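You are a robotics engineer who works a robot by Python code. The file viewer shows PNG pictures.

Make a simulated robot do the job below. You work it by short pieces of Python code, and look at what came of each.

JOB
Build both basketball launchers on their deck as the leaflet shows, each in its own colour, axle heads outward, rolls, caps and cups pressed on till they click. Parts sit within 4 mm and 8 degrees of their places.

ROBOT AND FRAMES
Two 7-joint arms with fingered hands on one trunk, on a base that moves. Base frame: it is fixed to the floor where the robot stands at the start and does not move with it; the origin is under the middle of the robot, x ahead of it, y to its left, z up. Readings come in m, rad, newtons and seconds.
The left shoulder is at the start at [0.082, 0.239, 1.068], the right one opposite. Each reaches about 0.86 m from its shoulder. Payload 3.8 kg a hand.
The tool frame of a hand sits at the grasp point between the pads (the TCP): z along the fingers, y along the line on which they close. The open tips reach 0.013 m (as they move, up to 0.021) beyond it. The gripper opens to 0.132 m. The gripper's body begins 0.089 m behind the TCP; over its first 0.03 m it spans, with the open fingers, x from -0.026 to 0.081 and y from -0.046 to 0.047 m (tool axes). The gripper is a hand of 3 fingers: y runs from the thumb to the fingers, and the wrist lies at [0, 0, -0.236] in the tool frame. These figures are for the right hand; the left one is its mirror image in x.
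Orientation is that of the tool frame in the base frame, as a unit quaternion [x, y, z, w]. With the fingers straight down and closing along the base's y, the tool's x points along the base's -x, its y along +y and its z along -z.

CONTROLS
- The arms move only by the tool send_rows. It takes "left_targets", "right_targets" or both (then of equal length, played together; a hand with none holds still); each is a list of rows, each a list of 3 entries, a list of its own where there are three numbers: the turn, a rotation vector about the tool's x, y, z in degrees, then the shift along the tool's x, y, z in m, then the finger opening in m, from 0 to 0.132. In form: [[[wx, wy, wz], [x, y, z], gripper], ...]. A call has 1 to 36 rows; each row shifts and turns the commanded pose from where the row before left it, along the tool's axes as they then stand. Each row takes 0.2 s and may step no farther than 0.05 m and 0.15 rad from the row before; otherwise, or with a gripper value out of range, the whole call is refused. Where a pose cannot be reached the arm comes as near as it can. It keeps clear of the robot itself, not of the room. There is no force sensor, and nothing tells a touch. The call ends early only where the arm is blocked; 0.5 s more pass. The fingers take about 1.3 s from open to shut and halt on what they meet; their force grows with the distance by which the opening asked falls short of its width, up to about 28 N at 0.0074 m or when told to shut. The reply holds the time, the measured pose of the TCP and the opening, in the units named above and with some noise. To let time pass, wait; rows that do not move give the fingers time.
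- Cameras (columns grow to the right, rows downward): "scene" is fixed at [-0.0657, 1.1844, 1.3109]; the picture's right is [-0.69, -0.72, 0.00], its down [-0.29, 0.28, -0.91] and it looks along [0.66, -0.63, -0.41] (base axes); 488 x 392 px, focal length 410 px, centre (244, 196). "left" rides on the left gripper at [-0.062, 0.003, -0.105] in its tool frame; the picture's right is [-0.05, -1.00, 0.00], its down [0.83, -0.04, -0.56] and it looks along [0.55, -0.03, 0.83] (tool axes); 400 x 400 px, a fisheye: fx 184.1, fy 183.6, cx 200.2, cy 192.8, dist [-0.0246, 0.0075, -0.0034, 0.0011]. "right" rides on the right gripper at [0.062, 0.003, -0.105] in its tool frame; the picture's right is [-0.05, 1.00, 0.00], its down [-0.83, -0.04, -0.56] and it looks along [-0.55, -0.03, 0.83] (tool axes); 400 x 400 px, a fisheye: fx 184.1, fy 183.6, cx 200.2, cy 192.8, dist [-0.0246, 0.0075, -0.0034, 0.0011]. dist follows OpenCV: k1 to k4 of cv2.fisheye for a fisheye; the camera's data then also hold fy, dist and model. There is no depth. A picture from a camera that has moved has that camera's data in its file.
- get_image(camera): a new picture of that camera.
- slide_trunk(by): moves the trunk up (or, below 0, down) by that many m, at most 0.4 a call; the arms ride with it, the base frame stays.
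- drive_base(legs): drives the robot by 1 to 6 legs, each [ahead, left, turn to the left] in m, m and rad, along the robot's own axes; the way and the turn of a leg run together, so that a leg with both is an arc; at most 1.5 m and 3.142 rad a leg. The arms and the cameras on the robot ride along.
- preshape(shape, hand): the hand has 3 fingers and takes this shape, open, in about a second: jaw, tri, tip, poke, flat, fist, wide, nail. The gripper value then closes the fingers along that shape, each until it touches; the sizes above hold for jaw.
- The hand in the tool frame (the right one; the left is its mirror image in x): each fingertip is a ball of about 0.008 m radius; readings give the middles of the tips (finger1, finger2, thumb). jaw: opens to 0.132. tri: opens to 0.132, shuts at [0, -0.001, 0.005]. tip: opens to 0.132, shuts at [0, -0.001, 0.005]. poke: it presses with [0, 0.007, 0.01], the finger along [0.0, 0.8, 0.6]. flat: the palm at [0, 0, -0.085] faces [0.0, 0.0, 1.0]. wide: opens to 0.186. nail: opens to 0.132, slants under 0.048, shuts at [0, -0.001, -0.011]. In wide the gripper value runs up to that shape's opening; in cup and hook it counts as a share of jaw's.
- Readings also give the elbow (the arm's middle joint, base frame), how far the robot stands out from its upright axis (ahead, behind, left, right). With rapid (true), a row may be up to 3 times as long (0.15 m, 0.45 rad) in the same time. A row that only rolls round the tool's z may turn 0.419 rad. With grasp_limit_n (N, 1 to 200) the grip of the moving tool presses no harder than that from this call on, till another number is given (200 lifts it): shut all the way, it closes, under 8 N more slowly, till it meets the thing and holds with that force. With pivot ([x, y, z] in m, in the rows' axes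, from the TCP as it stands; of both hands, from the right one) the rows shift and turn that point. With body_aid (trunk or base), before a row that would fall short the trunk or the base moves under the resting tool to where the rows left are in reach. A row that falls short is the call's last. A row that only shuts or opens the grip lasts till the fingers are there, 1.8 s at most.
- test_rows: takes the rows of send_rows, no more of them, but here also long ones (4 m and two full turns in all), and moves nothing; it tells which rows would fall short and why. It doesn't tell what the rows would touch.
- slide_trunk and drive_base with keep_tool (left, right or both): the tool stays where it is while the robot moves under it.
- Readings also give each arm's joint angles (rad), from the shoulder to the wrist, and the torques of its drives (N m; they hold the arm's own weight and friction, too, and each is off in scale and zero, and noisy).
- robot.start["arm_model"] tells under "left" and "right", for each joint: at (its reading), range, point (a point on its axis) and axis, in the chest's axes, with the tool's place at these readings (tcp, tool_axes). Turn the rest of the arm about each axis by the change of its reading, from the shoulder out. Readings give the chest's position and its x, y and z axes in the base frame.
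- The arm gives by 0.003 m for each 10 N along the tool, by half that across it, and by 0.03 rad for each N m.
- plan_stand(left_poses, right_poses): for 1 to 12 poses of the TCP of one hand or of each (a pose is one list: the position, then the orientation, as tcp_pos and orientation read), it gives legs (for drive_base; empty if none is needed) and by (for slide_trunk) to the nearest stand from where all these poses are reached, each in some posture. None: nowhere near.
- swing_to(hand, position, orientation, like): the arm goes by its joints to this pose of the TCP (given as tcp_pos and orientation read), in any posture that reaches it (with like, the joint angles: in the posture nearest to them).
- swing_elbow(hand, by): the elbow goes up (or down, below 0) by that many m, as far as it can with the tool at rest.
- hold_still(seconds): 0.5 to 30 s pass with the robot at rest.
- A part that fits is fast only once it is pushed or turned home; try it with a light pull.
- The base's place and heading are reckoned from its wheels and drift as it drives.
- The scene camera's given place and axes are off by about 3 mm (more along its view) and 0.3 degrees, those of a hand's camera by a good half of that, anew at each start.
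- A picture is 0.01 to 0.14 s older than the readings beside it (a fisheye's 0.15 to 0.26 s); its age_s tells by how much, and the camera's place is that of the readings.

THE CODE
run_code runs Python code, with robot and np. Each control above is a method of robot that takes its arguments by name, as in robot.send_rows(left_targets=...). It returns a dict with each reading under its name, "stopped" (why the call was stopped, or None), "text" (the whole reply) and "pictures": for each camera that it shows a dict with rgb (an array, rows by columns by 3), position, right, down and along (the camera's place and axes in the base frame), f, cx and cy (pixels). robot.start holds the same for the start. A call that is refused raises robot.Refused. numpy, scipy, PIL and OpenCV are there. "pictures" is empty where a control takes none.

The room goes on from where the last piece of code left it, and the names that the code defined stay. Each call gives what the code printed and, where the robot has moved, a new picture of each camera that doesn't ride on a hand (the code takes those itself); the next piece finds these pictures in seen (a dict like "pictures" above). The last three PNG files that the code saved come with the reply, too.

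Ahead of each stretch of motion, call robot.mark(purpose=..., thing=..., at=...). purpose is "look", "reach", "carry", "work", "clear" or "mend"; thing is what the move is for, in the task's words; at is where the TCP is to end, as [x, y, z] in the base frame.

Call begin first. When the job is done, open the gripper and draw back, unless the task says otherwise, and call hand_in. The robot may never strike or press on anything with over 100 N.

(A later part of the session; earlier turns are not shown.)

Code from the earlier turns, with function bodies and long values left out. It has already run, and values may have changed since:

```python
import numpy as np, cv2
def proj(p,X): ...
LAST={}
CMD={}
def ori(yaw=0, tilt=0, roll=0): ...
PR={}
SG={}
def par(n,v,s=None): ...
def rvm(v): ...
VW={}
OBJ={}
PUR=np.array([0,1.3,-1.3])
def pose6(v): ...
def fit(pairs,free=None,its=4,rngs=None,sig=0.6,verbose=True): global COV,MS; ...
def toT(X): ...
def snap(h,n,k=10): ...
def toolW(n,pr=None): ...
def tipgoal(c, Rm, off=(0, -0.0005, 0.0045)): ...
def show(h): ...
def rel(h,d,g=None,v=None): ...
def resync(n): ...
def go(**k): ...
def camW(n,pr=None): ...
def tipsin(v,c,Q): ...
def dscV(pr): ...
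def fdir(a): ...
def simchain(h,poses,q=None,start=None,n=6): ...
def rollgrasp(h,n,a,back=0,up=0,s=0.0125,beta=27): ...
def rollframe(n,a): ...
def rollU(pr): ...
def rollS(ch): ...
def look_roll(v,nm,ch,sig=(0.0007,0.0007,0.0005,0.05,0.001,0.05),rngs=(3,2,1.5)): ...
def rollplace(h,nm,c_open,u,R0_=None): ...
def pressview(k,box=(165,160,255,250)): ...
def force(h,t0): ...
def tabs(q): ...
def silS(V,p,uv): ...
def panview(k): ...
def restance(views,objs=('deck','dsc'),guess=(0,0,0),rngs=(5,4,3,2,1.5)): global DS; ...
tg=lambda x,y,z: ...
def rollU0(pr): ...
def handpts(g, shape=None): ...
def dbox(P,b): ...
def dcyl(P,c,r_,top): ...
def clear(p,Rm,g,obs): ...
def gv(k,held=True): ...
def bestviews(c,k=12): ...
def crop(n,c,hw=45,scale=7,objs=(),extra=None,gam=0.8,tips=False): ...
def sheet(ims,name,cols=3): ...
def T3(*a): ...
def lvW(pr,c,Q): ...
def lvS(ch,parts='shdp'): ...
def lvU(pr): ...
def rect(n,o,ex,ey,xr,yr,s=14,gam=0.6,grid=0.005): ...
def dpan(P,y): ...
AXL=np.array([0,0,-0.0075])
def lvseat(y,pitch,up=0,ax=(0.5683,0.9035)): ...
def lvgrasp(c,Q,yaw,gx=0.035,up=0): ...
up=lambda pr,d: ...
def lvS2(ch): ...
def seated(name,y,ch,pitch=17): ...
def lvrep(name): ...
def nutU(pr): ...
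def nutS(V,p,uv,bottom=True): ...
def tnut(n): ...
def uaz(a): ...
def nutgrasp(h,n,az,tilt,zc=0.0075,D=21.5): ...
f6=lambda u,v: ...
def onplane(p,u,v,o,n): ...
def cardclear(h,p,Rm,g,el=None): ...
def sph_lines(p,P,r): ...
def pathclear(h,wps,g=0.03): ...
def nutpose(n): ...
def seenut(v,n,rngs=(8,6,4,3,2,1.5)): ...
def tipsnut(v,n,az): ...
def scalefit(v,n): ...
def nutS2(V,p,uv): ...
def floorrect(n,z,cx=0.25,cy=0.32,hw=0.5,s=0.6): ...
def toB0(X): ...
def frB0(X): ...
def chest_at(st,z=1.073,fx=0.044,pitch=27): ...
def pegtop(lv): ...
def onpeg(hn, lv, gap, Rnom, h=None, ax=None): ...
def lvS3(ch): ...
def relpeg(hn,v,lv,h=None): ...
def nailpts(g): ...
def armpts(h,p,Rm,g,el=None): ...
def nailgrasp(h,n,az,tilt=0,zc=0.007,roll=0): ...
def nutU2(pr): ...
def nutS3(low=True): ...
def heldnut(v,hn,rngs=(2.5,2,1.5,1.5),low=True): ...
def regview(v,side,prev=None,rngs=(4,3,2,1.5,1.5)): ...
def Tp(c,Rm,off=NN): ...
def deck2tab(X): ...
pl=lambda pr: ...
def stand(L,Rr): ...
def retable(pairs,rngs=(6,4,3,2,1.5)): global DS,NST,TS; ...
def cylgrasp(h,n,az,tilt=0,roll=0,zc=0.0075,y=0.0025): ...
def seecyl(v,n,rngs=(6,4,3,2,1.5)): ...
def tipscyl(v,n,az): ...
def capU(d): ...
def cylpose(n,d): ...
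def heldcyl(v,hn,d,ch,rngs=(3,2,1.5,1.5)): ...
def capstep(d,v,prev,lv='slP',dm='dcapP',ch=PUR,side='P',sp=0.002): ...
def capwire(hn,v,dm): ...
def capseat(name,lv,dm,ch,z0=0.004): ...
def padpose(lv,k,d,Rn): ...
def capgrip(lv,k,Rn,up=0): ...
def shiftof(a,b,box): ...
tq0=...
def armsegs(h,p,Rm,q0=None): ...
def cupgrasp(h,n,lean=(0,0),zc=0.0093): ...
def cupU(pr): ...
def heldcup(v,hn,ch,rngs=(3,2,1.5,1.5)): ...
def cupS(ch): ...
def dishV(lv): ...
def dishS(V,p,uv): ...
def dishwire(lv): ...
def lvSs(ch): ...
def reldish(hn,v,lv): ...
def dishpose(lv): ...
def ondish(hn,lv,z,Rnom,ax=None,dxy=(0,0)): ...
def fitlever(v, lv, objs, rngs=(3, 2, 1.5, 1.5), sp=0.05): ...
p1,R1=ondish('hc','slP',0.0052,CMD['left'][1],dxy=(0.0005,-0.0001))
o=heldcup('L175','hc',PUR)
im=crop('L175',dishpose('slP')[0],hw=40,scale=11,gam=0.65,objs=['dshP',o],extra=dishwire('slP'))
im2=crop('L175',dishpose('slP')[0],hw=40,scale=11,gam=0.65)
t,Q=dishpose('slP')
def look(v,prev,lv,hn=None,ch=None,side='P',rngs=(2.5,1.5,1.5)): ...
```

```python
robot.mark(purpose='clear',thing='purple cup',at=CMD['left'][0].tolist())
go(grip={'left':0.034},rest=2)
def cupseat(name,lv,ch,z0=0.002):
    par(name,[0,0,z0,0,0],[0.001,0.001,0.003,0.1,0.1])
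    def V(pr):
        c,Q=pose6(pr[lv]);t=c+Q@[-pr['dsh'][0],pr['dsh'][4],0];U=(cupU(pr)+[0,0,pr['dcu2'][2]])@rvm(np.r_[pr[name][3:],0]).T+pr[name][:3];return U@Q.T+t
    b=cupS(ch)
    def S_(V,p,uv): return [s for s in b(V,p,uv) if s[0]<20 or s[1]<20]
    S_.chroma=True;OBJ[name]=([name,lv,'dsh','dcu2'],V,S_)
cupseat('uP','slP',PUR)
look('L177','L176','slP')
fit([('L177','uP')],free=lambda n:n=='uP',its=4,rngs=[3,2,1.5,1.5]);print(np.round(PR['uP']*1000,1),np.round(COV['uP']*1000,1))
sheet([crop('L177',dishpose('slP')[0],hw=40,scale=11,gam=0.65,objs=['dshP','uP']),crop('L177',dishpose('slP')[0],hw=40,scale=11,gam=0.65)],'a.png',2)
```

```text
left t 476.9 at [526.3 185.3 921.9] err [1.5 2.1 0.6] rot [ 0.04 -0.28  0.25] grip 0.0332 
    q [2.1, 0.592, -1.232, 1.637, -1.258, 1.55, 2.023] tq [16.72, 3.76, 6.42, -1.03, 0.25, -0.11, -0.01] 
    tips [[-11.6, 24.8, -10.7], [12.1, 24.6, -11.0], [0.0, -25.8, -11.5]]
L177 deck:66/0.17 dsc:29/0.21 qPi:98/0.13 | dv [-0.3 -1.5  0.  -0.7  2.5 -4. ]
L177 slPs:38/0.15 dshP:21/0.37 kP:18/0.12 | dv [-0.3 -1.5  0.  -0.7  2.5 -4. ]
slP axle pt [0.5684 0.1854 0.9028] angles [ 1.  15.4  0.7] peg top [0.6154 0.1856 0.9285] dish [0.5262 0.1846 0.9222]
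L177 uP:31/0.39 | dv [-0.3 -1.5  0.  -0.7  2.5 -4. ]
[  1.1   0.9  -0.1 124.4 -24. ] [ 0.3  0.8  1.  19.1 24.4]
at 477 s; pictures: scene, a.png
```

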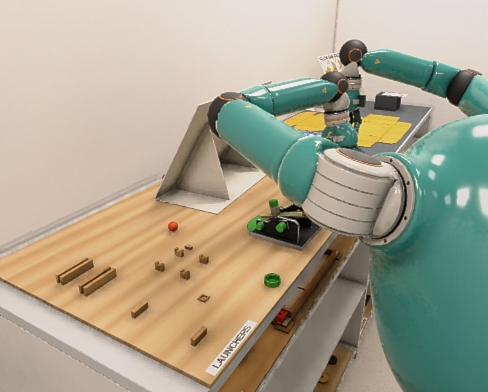

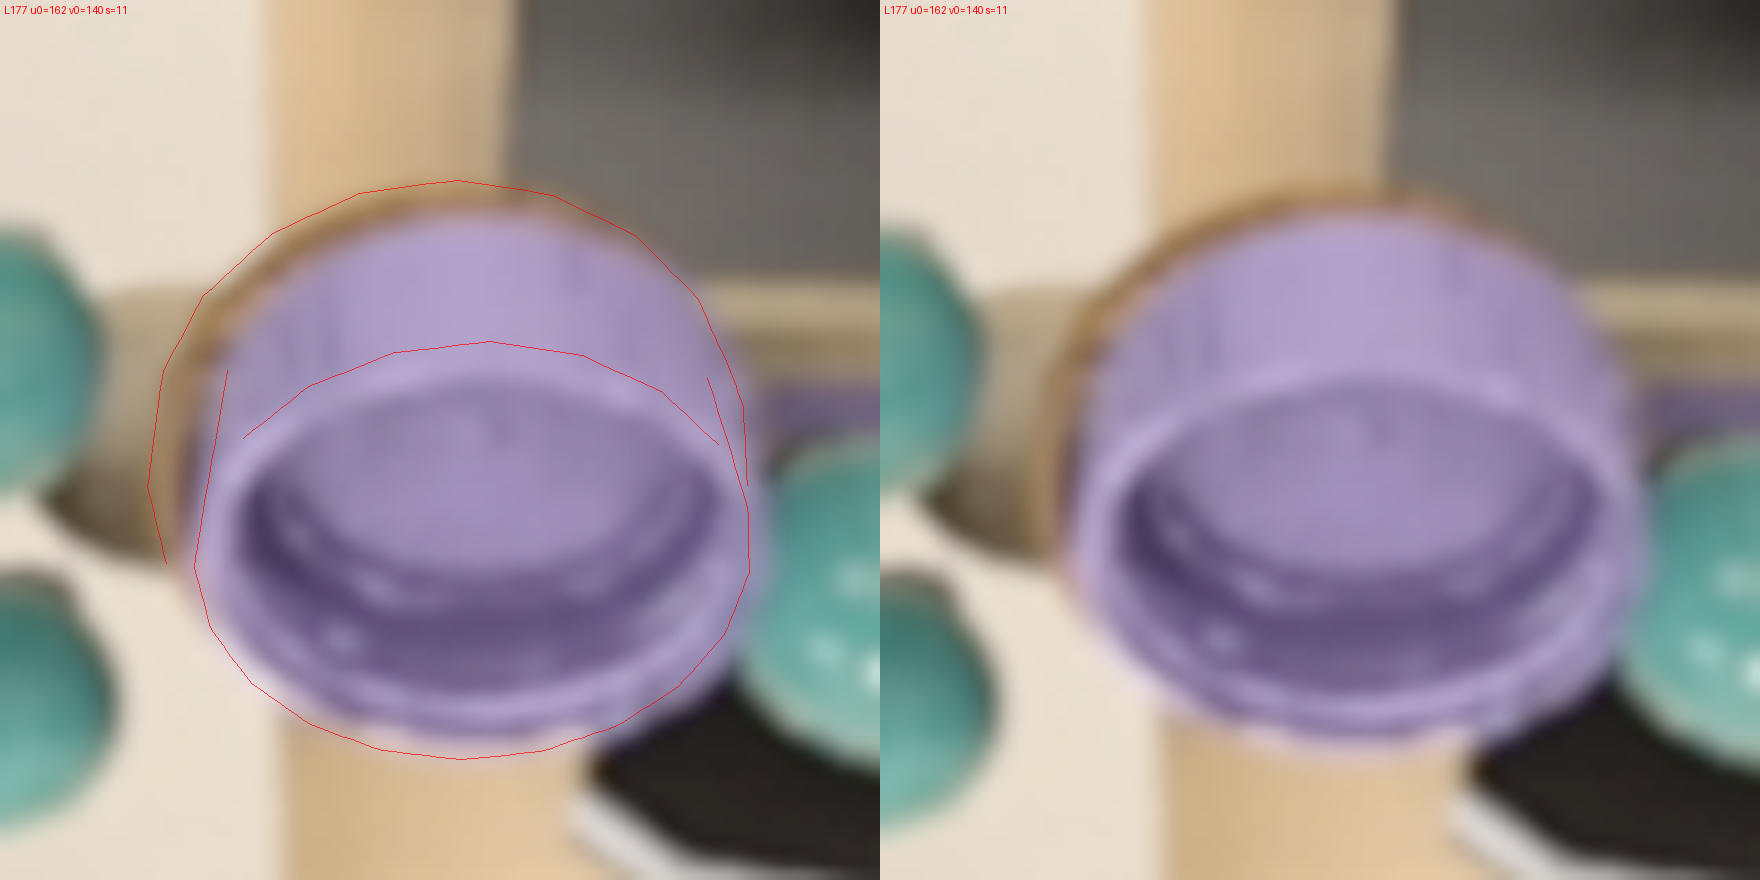

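```python
def cupseat(name,lv,ch,x0=(0,0,0.002,0,0),full=True):
    par(name,x0,[0.003,0.003,0.003,0.2,0.2])
    def V(pr):
        c,Q=pose6(pr[lv]);t=c+Q@[-pr['dsh'][0],pr['dsh'][4],0];U=(cupU(pr)+[0,0,pr['dcu2'][2]])@rvm(np.r_[pr[name][3:],0]).T+pr[name][:3];return U@Q.T+t
    b=cupS(ch)
    def S_(V,p,uv): return [s for s in b(V,p,uv) if full or s[0]<20 or s[1]<20]
    S_.chroma=True;OBJ[name]=([name,lv,'dsh','dcu2'],V,S_)
cupseat('uP','slP',PUR,(0.001,0.003,0.004,0.2,0))
fit([('L177','uP')],free=lambda n:n=='uP',its=6,rngs=[3,3,2,2,1.5,1.5]);print(np.round(PR['uP']*1000,1),np.round(COV['uP']*1000,1))
t,Q=dishpose('slP');V=(OBJ['uP'][1](PR)-t)@Q*1000
print(np.round(V[20:40:2],1).tolist());print(tipsin('L177',t,Q))
sheet([crop('L177',dishpose('slP')[0],hw=40,scale=11,gam=0.65,objs=['uP'],extra=dishwire('slP')),crop('L177',dishpose('slP')[0],hw=40,scale=11,gam=1.0)],'a.png',2)
snap('right','R177');crop('R177',t,hw=30,scale=12,gam=0.7).save('b.png');print(proj(camW('R177'),t))
```

```text
L177 uP:53/0.26 | dv [-0.3 -1.5  0.  -0.7  2.5 -4. ]
[  1.6   4.5   4.5 191.6 -67.7] [ 0.2  0.4  0.6 13.6 18.3]
[[16.3, 4.4, 5.5], [13.5, 13.0, 6.9], [6.1, 18.3, 7.5], [-3.1, 18.3, 6.9], [-10.4, 13.1, 5.3], [-13.1, 4.6, 3.5], [-10.3, -3.9, 2.0], [-2.9, -9.3, 1.5], [6.2, -9.3, 2.1], [13.6, -4.1, 3.6]]
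[[-26.2  11.1   8.3]
 [-26.6 -12.6   9.2]
 [ 24.   -1.7  11.9]]
[ 85.7234 215.977 ]
at 477 s; pictures: a.png, b.png
```

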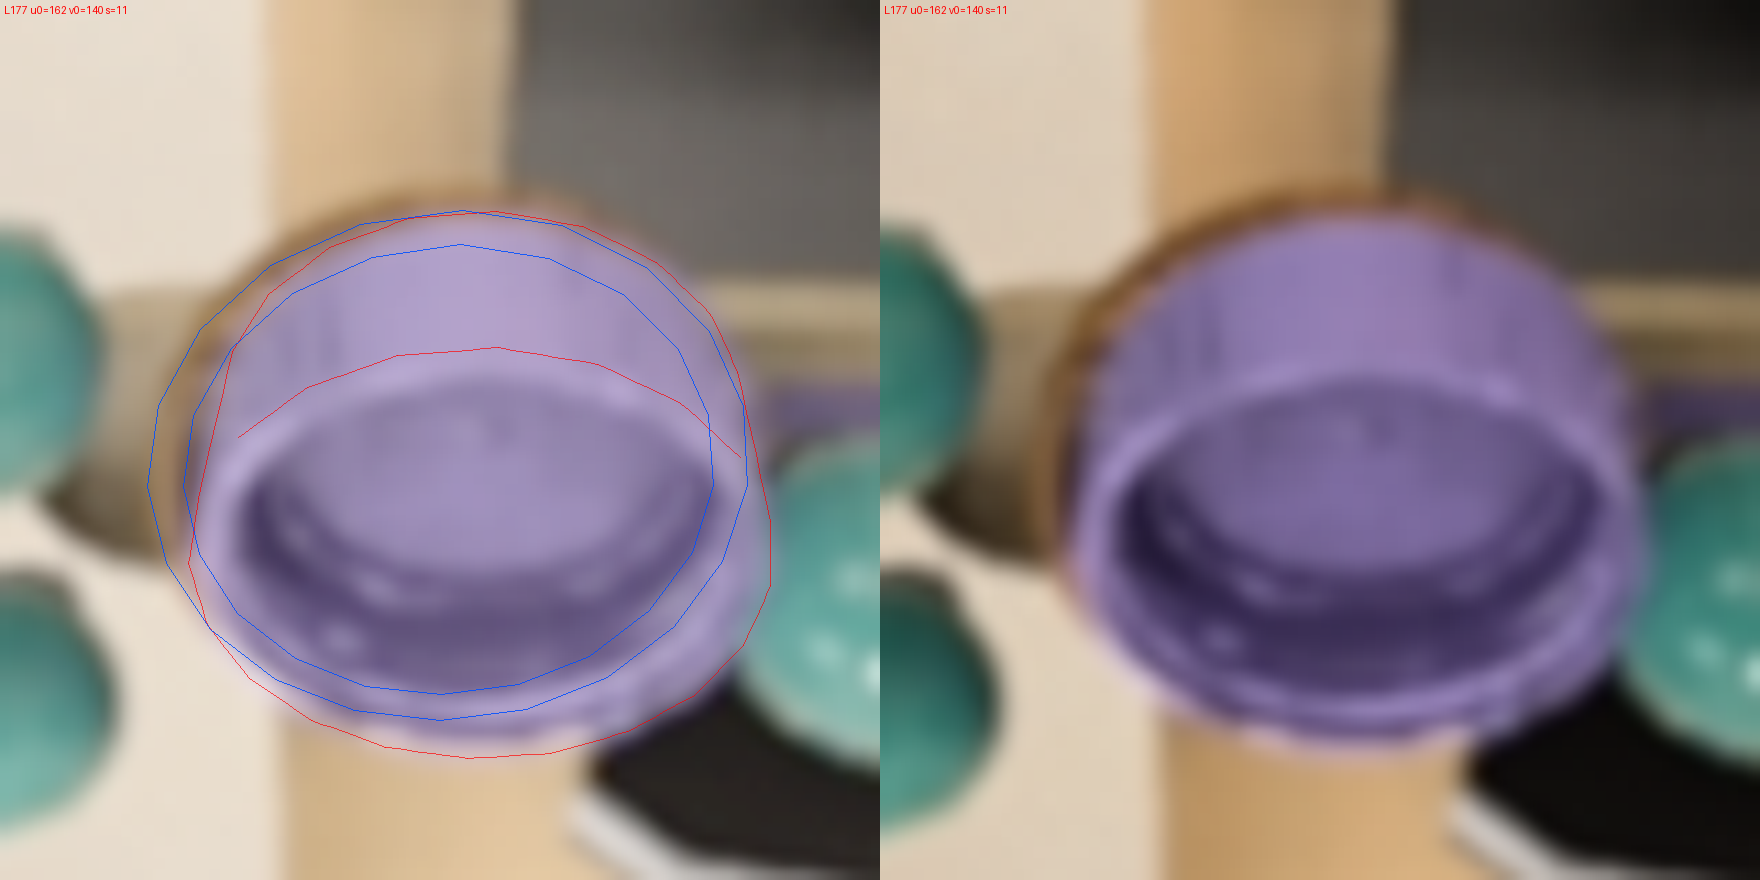

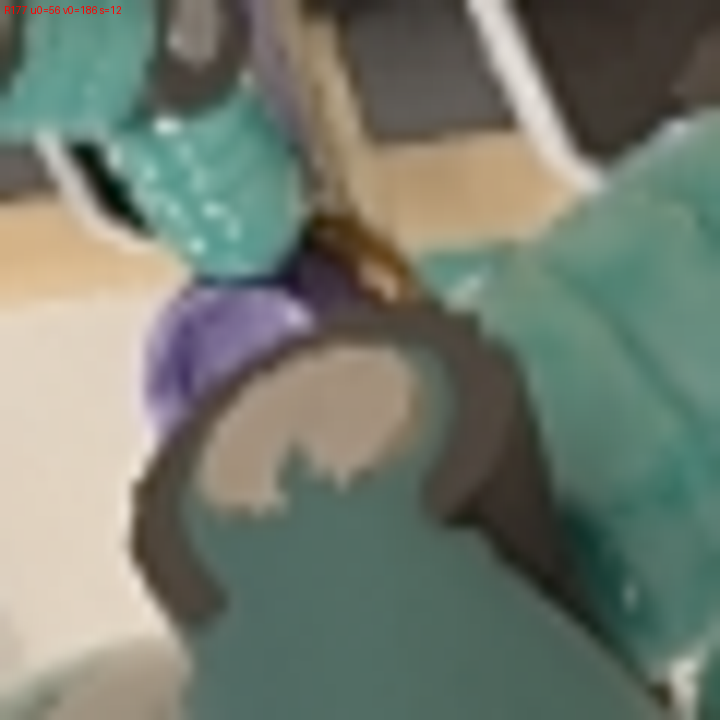

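```python
resync('L177')
t,Q=dishpose('slP');Rm=CMD['left'][1];TH=np.array([0,-0.0262,-0.0115])
def thumbat(x,y,z): return tipgoal(t+Q@np.array([x,y,z])/1000,Rm,TH)
WP=[(thumbat(27,0,14.5),None,None,0.004),(thumbat(27,9,15.5),None,None,0.006),(thumbat(22,20,15.5),None,None,0.007),(thumbat(14,26,15.5),None,None,0.007),(thumbat(9.3,27,15.2),None,None,0.005)]
robot.mark(purpose='mend',thing='purple cup',at=thumbat(7,21,15).tolist())
go(left=WP,rest=2)
snap('left','L178');v='L178';SG['v_'+v][1][:]=[0.0015]*3+[0.004]*3;PR['v_'+v][:]=PR['v_L177']
fit([(v,x) for x in['deck','dsc','qPi','slPs','kP']],free=lambda n:n=='v_'+v,its=4,rngs=[4,2.5,1.5,1.5])
fit([(v,'uP')],free=lambda n:n=='uP',its=4,rngs=[3,2,1.5,1.5]);print(np.round(PR['uP']*1000,1),tipsin(v,t,Q).tolist())
sheet([crop(v,t,hw=40,scale=11,gam=0.65,objs=['uP'],extra=dishwire('slP')),crop(v,t,hw=40,scale=11,gam=0.8)],'a.png',2)
```

```text
resync left [525.4 183.2 921.6] d [ 0.6 -0.   0.3] [ 0.11 -0.13 -0.02]
left t 479.2 at [514.7 212.2 928.9] err [ 3.4  0.6 -0.3] rot [-0.07 -0.15  0.27] grip 0.0332 
    q [2.096, 0.658, -1.213, 1.78, -1.239, 1.538, 2.101] tq [15.84, 3.66, 6.51, -1.29, 0.21, -0.1, -0.05] 
    tips [[-11.6, 24.8, -10.7], [12.1, 24.6, -11.0], [0.0, -25.8, -11.5]]
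L178 deck:77/0.15 dsc:27/0.26 qPi:80/0.12 slPs:16/0.17 kP:4/0.09 | dv [-1.8 -1.3 -0.8  1.2  3.1 -5.1]
L178 uP:48/0.31 | dv [-1.8 -1.3 -0.8  1.2  3.1 -5.1]
[  1.3   5.1   5.  192.8 -55.1] [[-40.7, 39.8, 10.7], [-41.1, 16.1, 11.6], [9.5, 27.0, 14.3]]
at 479 s; pictures: scene, a.png
```

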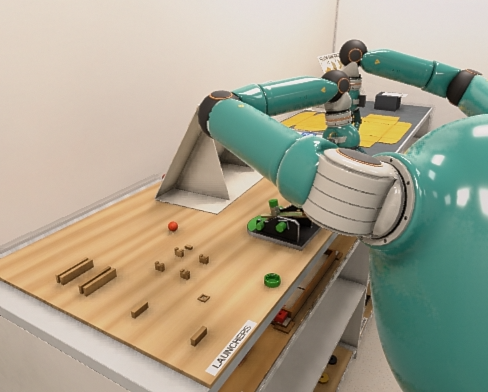

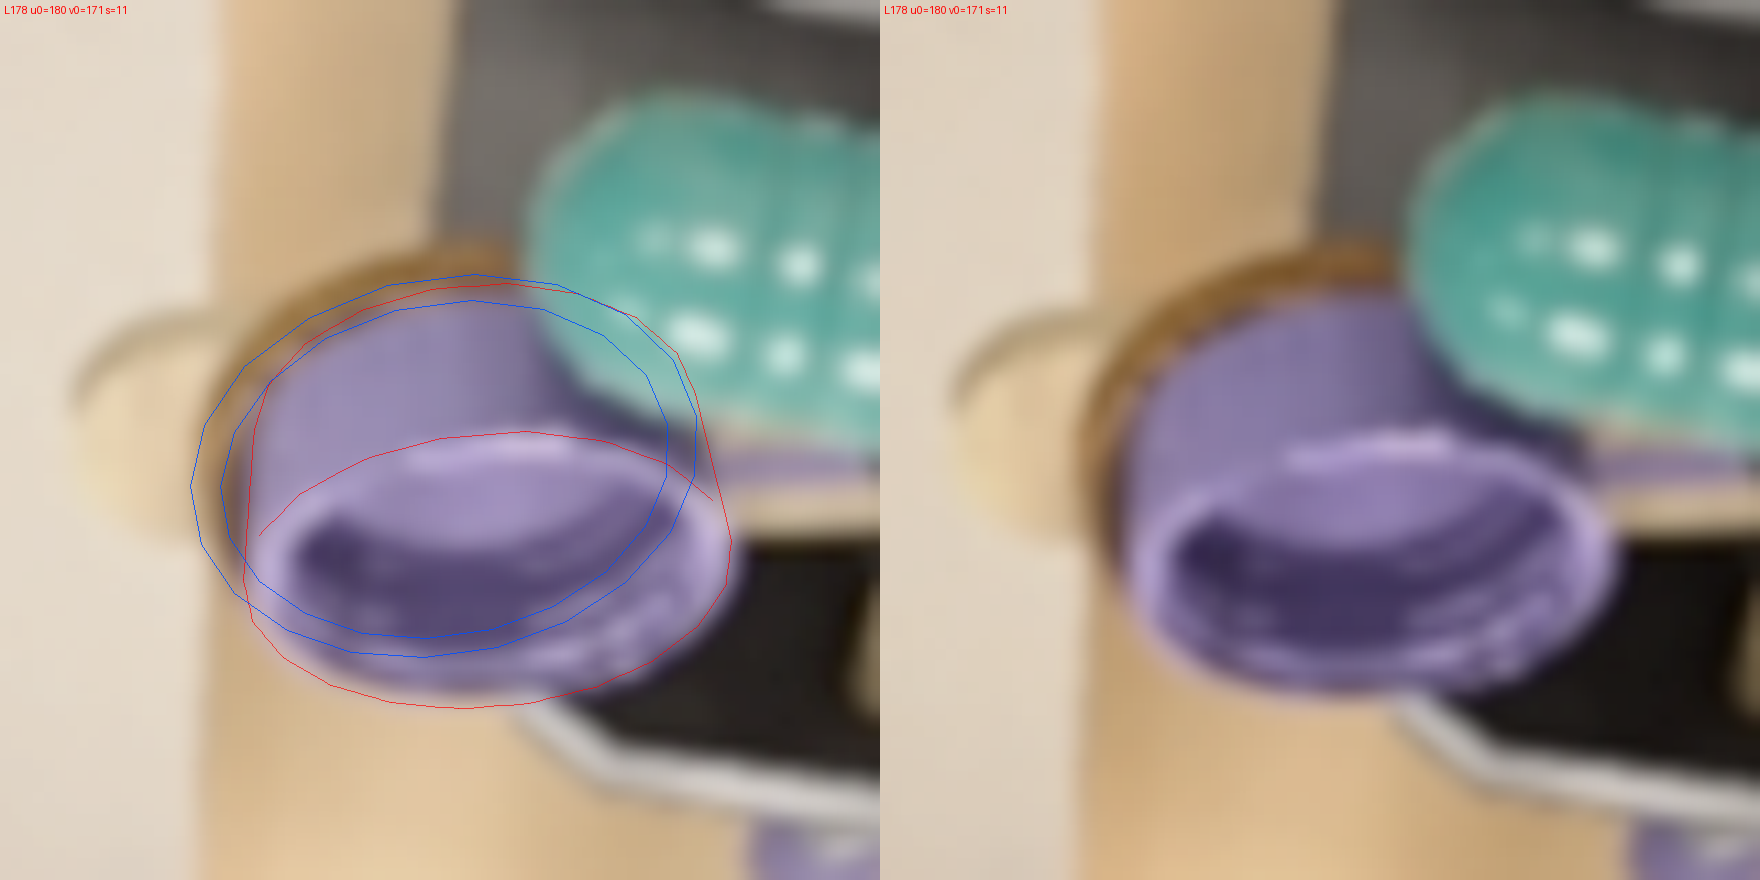

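```python
resync('L178');Rm=CMD['left'][1]
go(left=[(thumbat(7.0,20.3,14.6),None,None,0.0017)],rest=2)
def look2(v,prev,lv,side,un,rngs=(3,2,1.5,1.5)):
    snap('left' if v[0]=='L' else 'right',v);SG['v_'+v][1][:]=[0.0015]*3+[0.004]*3;PR['v_'+v][:]=PR['v_'+prev]
    fit([(v,x) for x in['deck','dsc']+(['qPi'] if side=='P' else ['qGo'])],free=lambda n:n=='v_'+v,its=len(rngs),rngs=rngs)
    fitlever(v,lv,[lv+'s','dsh'+side,'k'+side]);t,Q=dishpose(lv)
    fit([(v,un)],free=lambda n:n==un,its=5,rngs=[5,3,2,1.5,1.5]);print(un,np.round(PR[un][:3]*1000,1),np.round(np.degrees(PR[un][3:]),1),'tips',tipsin(v,t,Q).tolist())
    sheet([crop(v,t,hw=40,scale=11,gam=0.65,objs=[un],extra=dishwire(lv)),crop(v,t,hw=40,scale=11,gam=0.8)],'a.png',2)
cupseat('uP','slP',PUR,(0.0,0.0,0.003,0.1,0))
look2('L179','L178','slP','P','uP')
```

```text
resync left [511.7 211.7 928.2] d [ 0.3  0.1 -1. ] [ 0.07 -0.01 -0.07]
left t 480.9 at [510.3 205.2 929.8] err [1.2 0.3 0.7] rot [-0.14 -0.14  0.34] grip 0.0332 
    q [2.105, 0.634, -1.215, 1.756, -1.239, 1.539, 2.103] tq [16.52, 3.29, 6.38, -0.89, 0.23, -0.16, -0.03] 
    tips [[-11.6, 24.8, -10.7], [12.1, 24.6, -11.0], [0.0, -25.8, -11.5]]
L179 deck:73/0.15 dsc:27/0.24 qPi:81/0.13 | dv [-1.   0.4 -0.2  0.2  1.8 -5.6]
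L179 slPs:14/0.23 dshP:15/0.13 kP:11/0.13 | dv [-1.   0.4 -0.2  0.2  1.8 -5.6]
slP axle pt [0.5683 0.1848 0.9029] angles [ 1.  16.   1.5] peg top [0.6155 0.1855 0.9281] dish [0.5263 0.1833 0.9228]
L179 uP:41/0.21 | dv [-1.   0.4 -0.2  0.2  1.8 -5.6]
uP [-0.3  0.5  3.2] [-0.1 -2.5] tips [[-43.7, 35.5, 9.7], [-44.5, 11.8, 10.6], [6.2, 22.0, 13.9]]
at 481 s; pictures: scene, a.png
```

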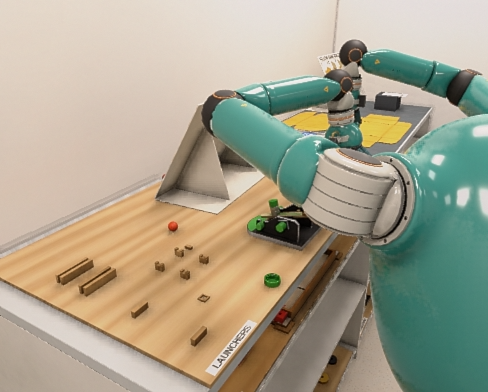

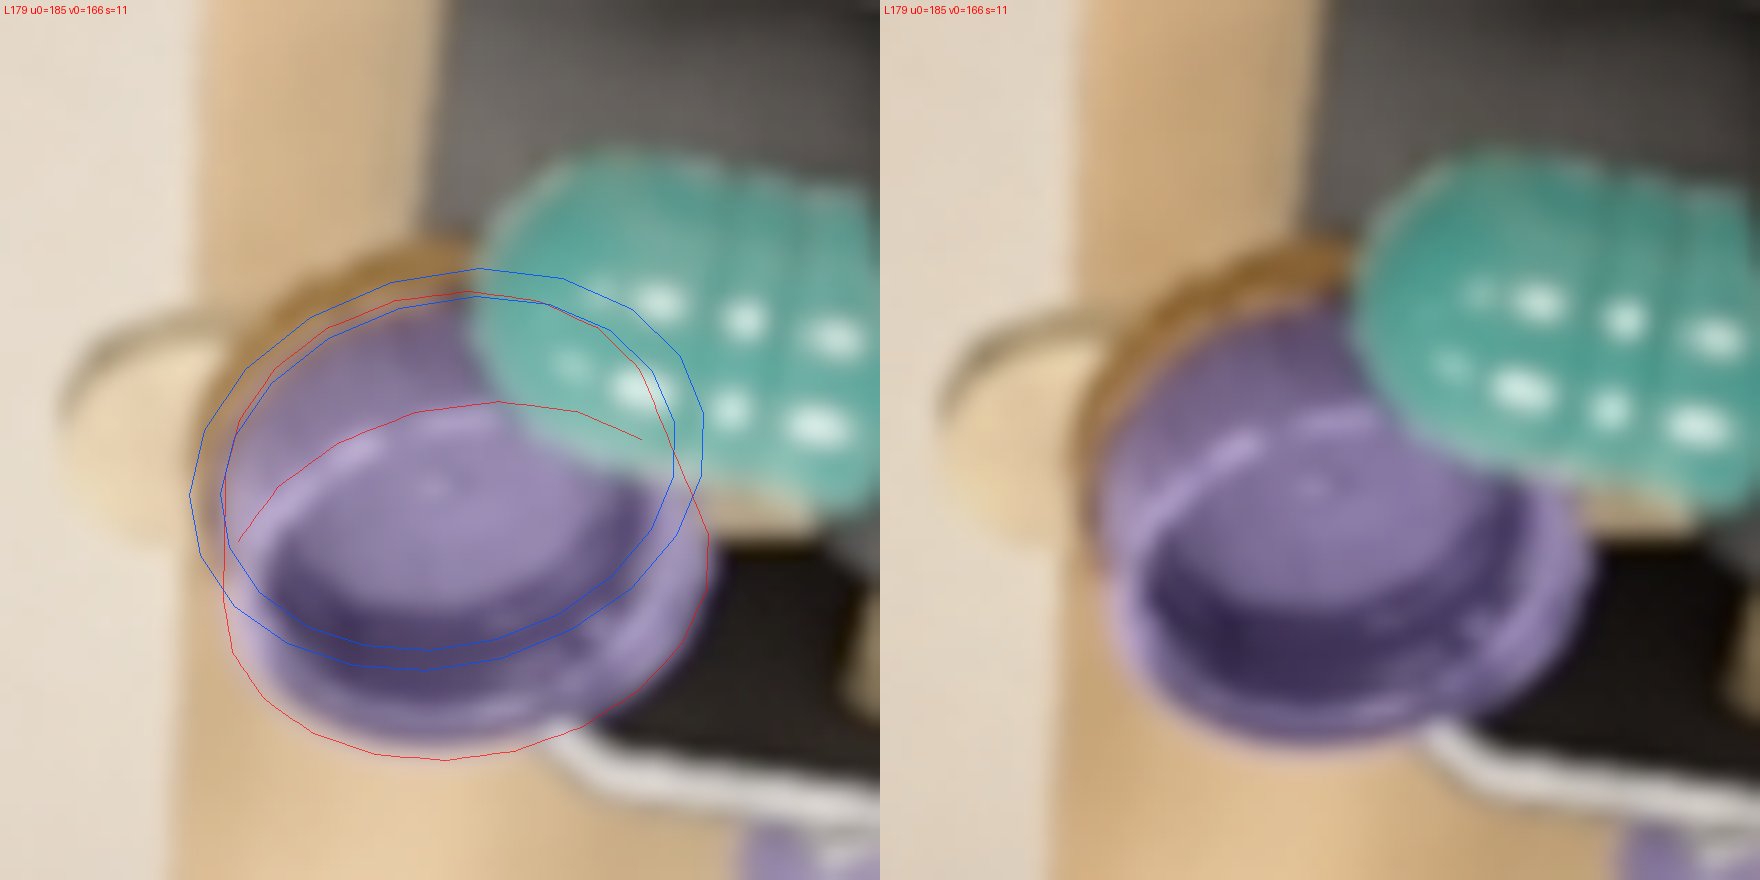

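```python
resync('L179')
def bridge(lv,k,gap,Rm,tips=None,dz=0.0):
    # fingers' middle over the cup's centre, gap above its rim
    t,Q=dishpose(lv);cu=t+Q@[0,0,0.0145];pt,_=pegtop(lv);ca=pt+Q@PR[k]
    F=np.array([0,0.0425,0.005]) if tips is None else np.mean(tips[:2],0)
    return tipgoal(cu+[0,0,0.008+gap],Rm,F),cu,ca
_,cu,ca=bridge('slP','kP',0,ori(90));print(np.round(cu,4),np.round(ca,4),np.linalg.norm(ca-cu),np.degrees(np.arctan2(*(ca-cu)[[1,0]])))
Rb=ori(90+1.2)
pH=bridge('slP','kP',0.005,Rb)[0];print(toT(pH))
WP=[rel('left',[0.002,0.004,0.021],v=0.012),(pH+[0,0,0.010],Rb,0.069,0.02),(pH,Rb,0.069,0.006)]
robot.mark(purpose='reach',thing='purple cup',at=pH.tolist())
go(left=WP,test=True);go(left=WP,rest=3)
cupseat('uP','slP',PUR,(0.0,0.0,0.002,0.0,0),full=False)
look2('L180','L179','slP','P','uP',rngs=(4,3,2,1.5,1.5))
crop('L180',pose6(PR['slP'])[0],hw=110,scale=5,objs=['slPn','kP','uP','qPi'],gam=0.65,tips=True).save('b.png')
tp,Rm_=toolW('L180');T=tp+np.array(VW['L180']['p']['tips'])@Rm_.T;_,cu,ca=bridge('slP','kP',0,Rb);print(np.round((T[:2]-cu)*1000,1),np.round((T[2]-ca)*1000,1))
```

```text
resync left [508.4 205.4 929.1] d [-0.6  0.5 -0.1] [-0.14  0.01 -0.  ]
[0.5309 0.1832 0.9366] [0.6165 0.1857 0.9314] 0.08580918930721436 1.6760045911419164
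[0.5734 0.1841 0.9546]
11 rows: ['every row is in reach']
left t 483.4 at [576.5 183.4 956.4] err [ 3.2 -0.6  1.8] rot [ 0.05 -0.25  0.53] grip 0.0695 
    q [2.218, 0.604, -1.272, 1.597, -1.342, 1.651, 2.03] tq [16.85, 4.54, 6.42, -1.43, 0.1, 0.0, 0.02] 
    tips [[-12.1, 41.8, 3.2], [11.8, 43.4, 2.5], [0.7, -44.7, 2.9]]
L180 deck:79/0.18 dsc:27/0.31 qPi:79/0.16 | dv [-1.4 -0.2 -1.5 -0.5  1.7 -4.4]
L180 slPs:54/0.16 dshP:19/0.10 kP:12/0.30 | dv [-1.4 -0.2 -1.5 -0.5  1.7 -4.4]
slP axle pt [0.5683 0.1847 0.9028] angles [ 1.  15.9  1.5] peg top [0.6155 0.1855 0.9281] dish [0.5263 0.1832 0.9226]
L180 uP:19/0.24 | dv [-1.4 -0.2 -1.5 -0.5  1.7 -4.4]
uP [1.3 0.5 4.5] [-8.4 -6.2] tips [[-2.9, 11.7, 29.4], [-4.7, -12.2, 30.0], [80.1, -1.2, 53.8]]
[[  1.   11.4  15.3]
 [  0.  -12.5  16. ]] [ 2.2 -1.7 20.8]
at 483 s; pictures: scene, a.png, b.png
```

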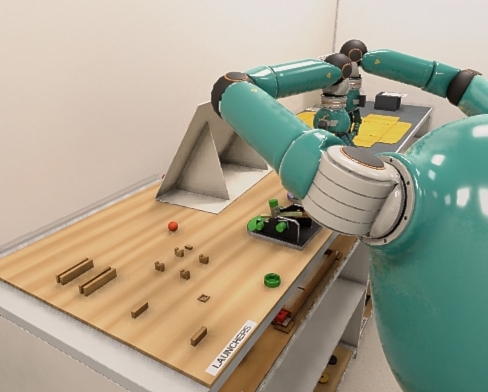

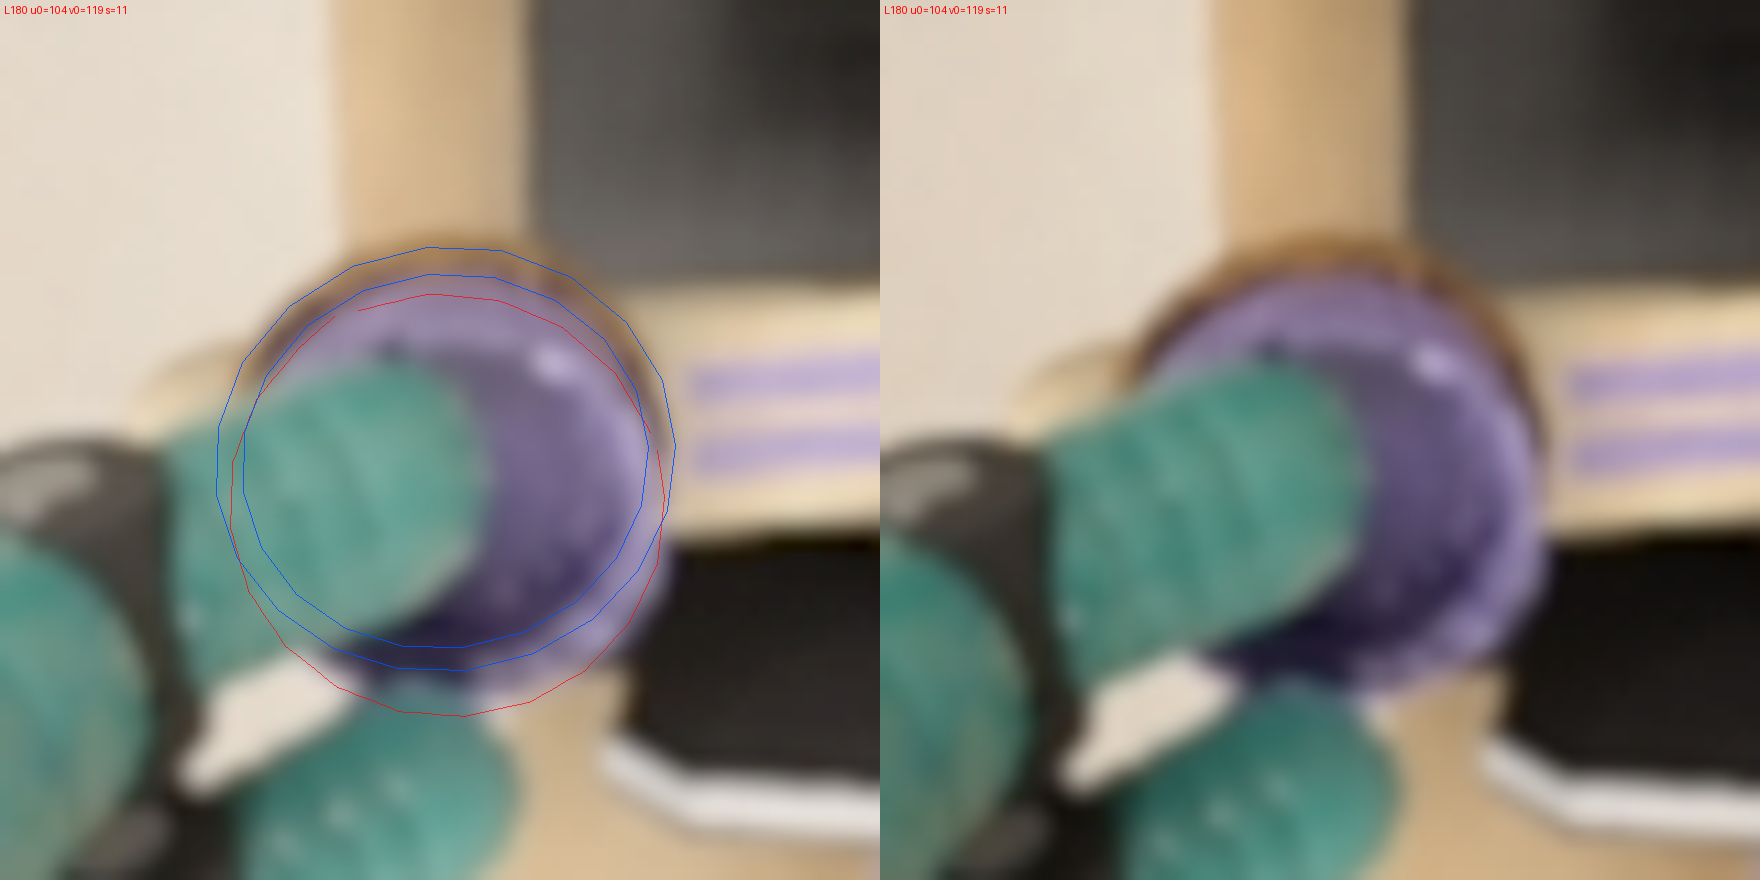

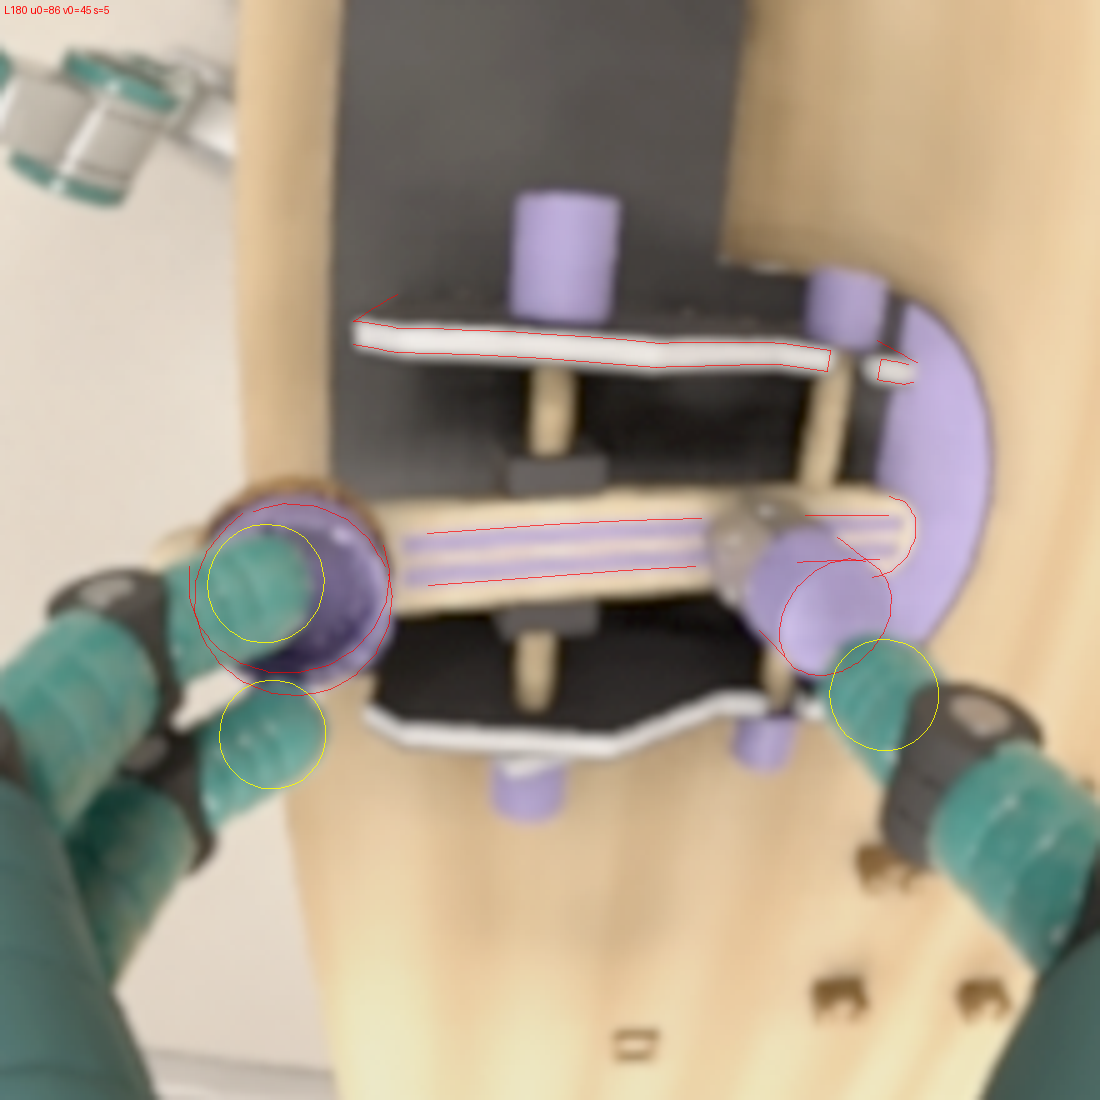

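```python
resync('L180');cupseat('uP','slP',PUR,(0.0,0.0,0.002,0.0,0),full=False)
robot.mark(purpose='work',thing='purple cup',at=(CMD['left'][0]+[0,0,-0.022]).tolist())
go(left=[rel('left',[-0.0005,0.0008,-0.0065],v=0.004)],rest=1,quiet=True,grasp_limit_n=200)
tq0['left']=np.array(LAST['left_joint torques']);show('left')
go(left=[rel('left',[-0.001,0,-0.0035],v=0.002),rel('left',[0,0,-0.006],v=0.002)],rest=2)
force('left',tq0['left'])
def look3(v,prev,lv,side,rngs=(4,3,2,1.5,1.5)):
    snap('left' if v[0]=='L' else 'right',v);SG['v_'+v][1][:]=[0.0015]*3+[0.004]*3;PR['v_'+v][:]=PR['v_'+prev]
    fit([(v,x) for x in['deck','dsc']+(['qPi','qPo'] if side=='P' else ['qGo','qGi'])],free=lambda n:n=='v_'+v,its=len(rngs),rngs=rngs)
    fitlever(v,lv,[lv+'s','dsh'+side,'k'+side],rngs=(4,3,2,1.5,1.5));t,Q=dishpose(lv);print('tips',tipsin(v,t,Q).tolist())
    c=pose6(PR[lv])[0];sheet([crop(v,c,hw=100,scale=4,objs=[lv+'n','k'+side,'u'+side,'dsh'+side],gam=0.65,tips=True),crop(v,c,hw=100,scale=4,gam=0.7)],'a.png',2)
look3('L181','L180','slP','P')
```

```text
resync left [573.9 183.5 955. ] d [ 0.6 -0.6  0.4] [ 0.07 -0.12  0.26]
left t 484.1 at [575.4 185.  950.7] err [1.9 0.7 2.2] rot [-0.02 -0.13  0.27] grip 0.0695 
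    q [2.21, 0.606, -1.278, 1.607, -1.349, 1.642, 2.035] tq [16.59, 4.28, 6.32, -1.19, 0.05, -0.08, 0.02] 
    tips [[-12.1, 41.8, 3.2], [11.8, 43.4, 2.5], [0.7, -44.7, 2.9]]
left t 485.7 at [574.9 183.9 946.4] err [ 1.4 -0.4  3.9] rot [-0.09 -0.04  0.27] grip 0.0693 
    q [2.203, 0.604, -1.279, 1.611, -1.354, 1.637, 2.037] tq [15.61, 3.83, 5.22, -1.28, -0.07, 0.02, 0.01] 
    tips [[-12.6, 42.0, 4.3], [12.4, 42.7, 3.8], [0.0, -44.0, 2.1]]
left F [ 0.6  0.1 -2.9] Jy [-0.13  0.14 -0.17  0.13  0.1   0.21 -0.  ] res [ 0.2  -0.31 -0.09 -0.14 -0.    0.02 -0.01]
L181 deck:81/0.19 dsc:27/0.40 qPi:86/0.16 qPo:69/0.29 | dv [-1.   0.7 -0.6 -3.   2.2 -5.1]
L181 slPs:60/0.19 dshP:19/0.12 kP:11/0.35 | dv [-1.   0.7 -0.6 -3.   2.2 -5.1]
slP axle pt [0.5686 0.1844 0.9027] angles [ 1.  11.5  0.8] peg top [0.6137 0.1846 0.9315] dish [0.5251 0.1835 0.9192]
tips [[0.6, 12.5, 22.7], [-0.0, -12.5, 23.6], [84.5, 0.8, 42.3]]
at 486 s; pictures: scene, a.png
```

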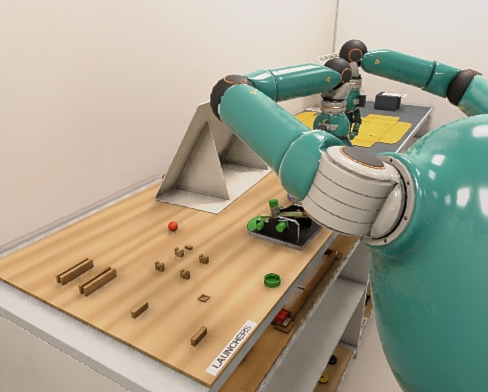

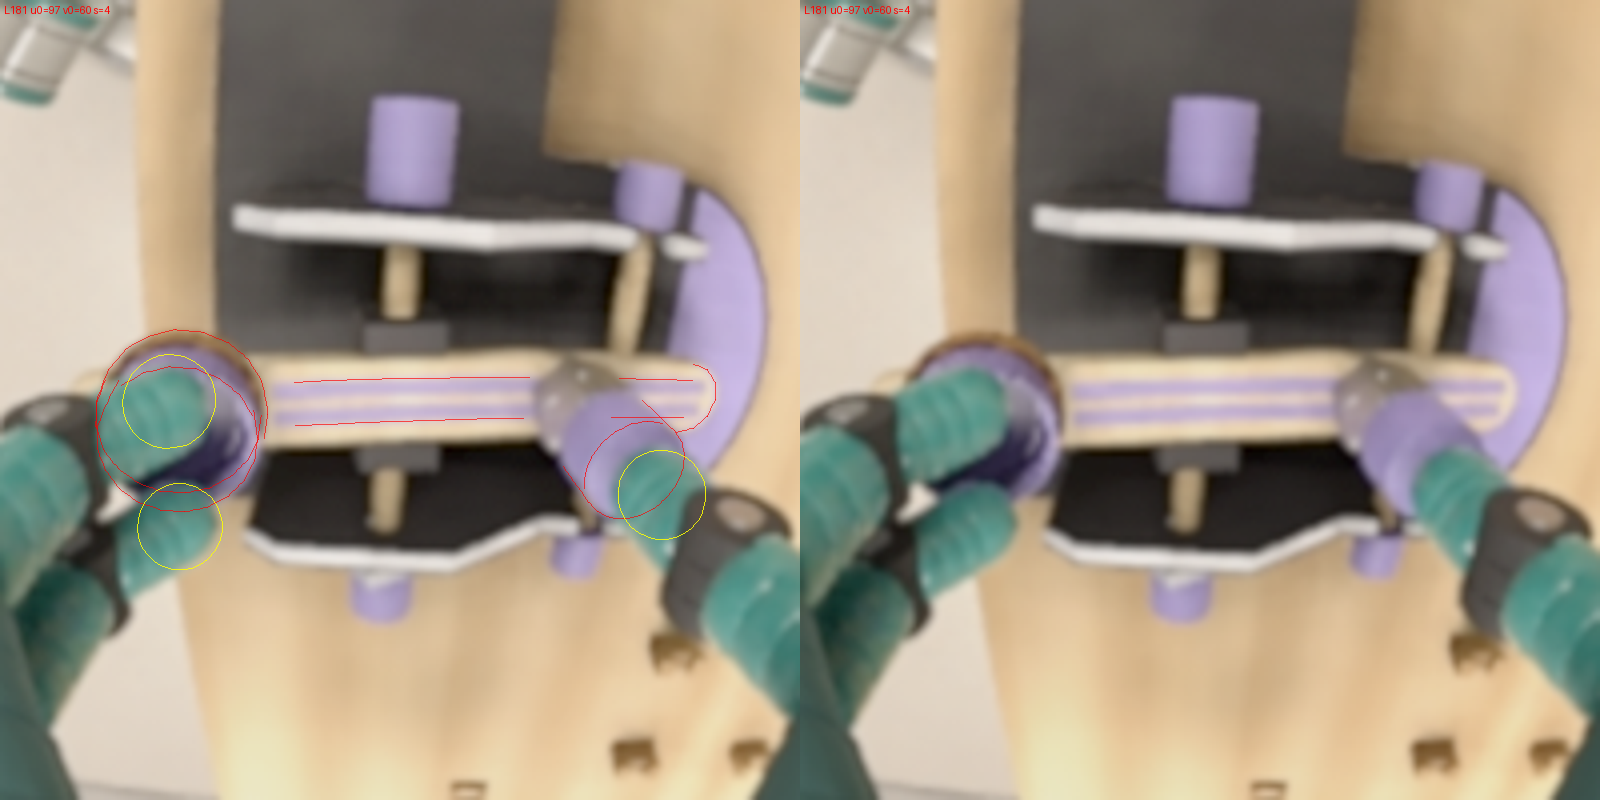

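```python
go(left=[rel('left',[-0.0005,0,-0.009],v=0.002)],rest=2)
force('left',tq0['left'])
look3('L182','L181','slP','P')
```

```text
left t 488.0 at [575.4 183.9 942.9] err [ 2.5 -0.4  9.4] rot [-0.2  -0.27  0.2 ] grip 0.0691 
    q [2.196, 0.602, -1.285, 1.614, -1.367, 1.628, 2.039] tq [10.95, 1.15, 1.86, -0.12, 0.29, -0.27, 0.01] 
    tips [[-12.2, 42.0, 2.4], [11.8, 42.1, 2.6], [0.3, -42.8, 2.5]]
left F [ -1.3  -0.5 -14.6] Jy [-0.13  0.14 -0.17  0.13  0.1   0.21 -0.  ] res [ 0.22 -0.5  -0.06 -0.08 -0.03  0.04 -0.01]
L182 deck:80/0.17 dsc:28/0.37 qPi:89/0.15 qPo:78/0.21 | dv [-1.4 -0.1 -0.9 -3.9  2.2 -4.9]
L182 slPs:63/0.19 dshP:19/0.19 kP:6/1.63 | dv [-1.4 -0.1 -0.9 -3.9  2.2 -4.9]
slP axle pt [0.5688 0.1855 0.9026] angles [ 1.  13.   0.6] peg top [0.6146 0.1855 0.9302] dish [0.5258 0.1847 0.9202]
tips [[0.3, 10.3, 19.2], [0.4, -13.7, 19.7], [82.9, -1.1, 38.8]]
at 489 s; pictures: scene, a.png
```

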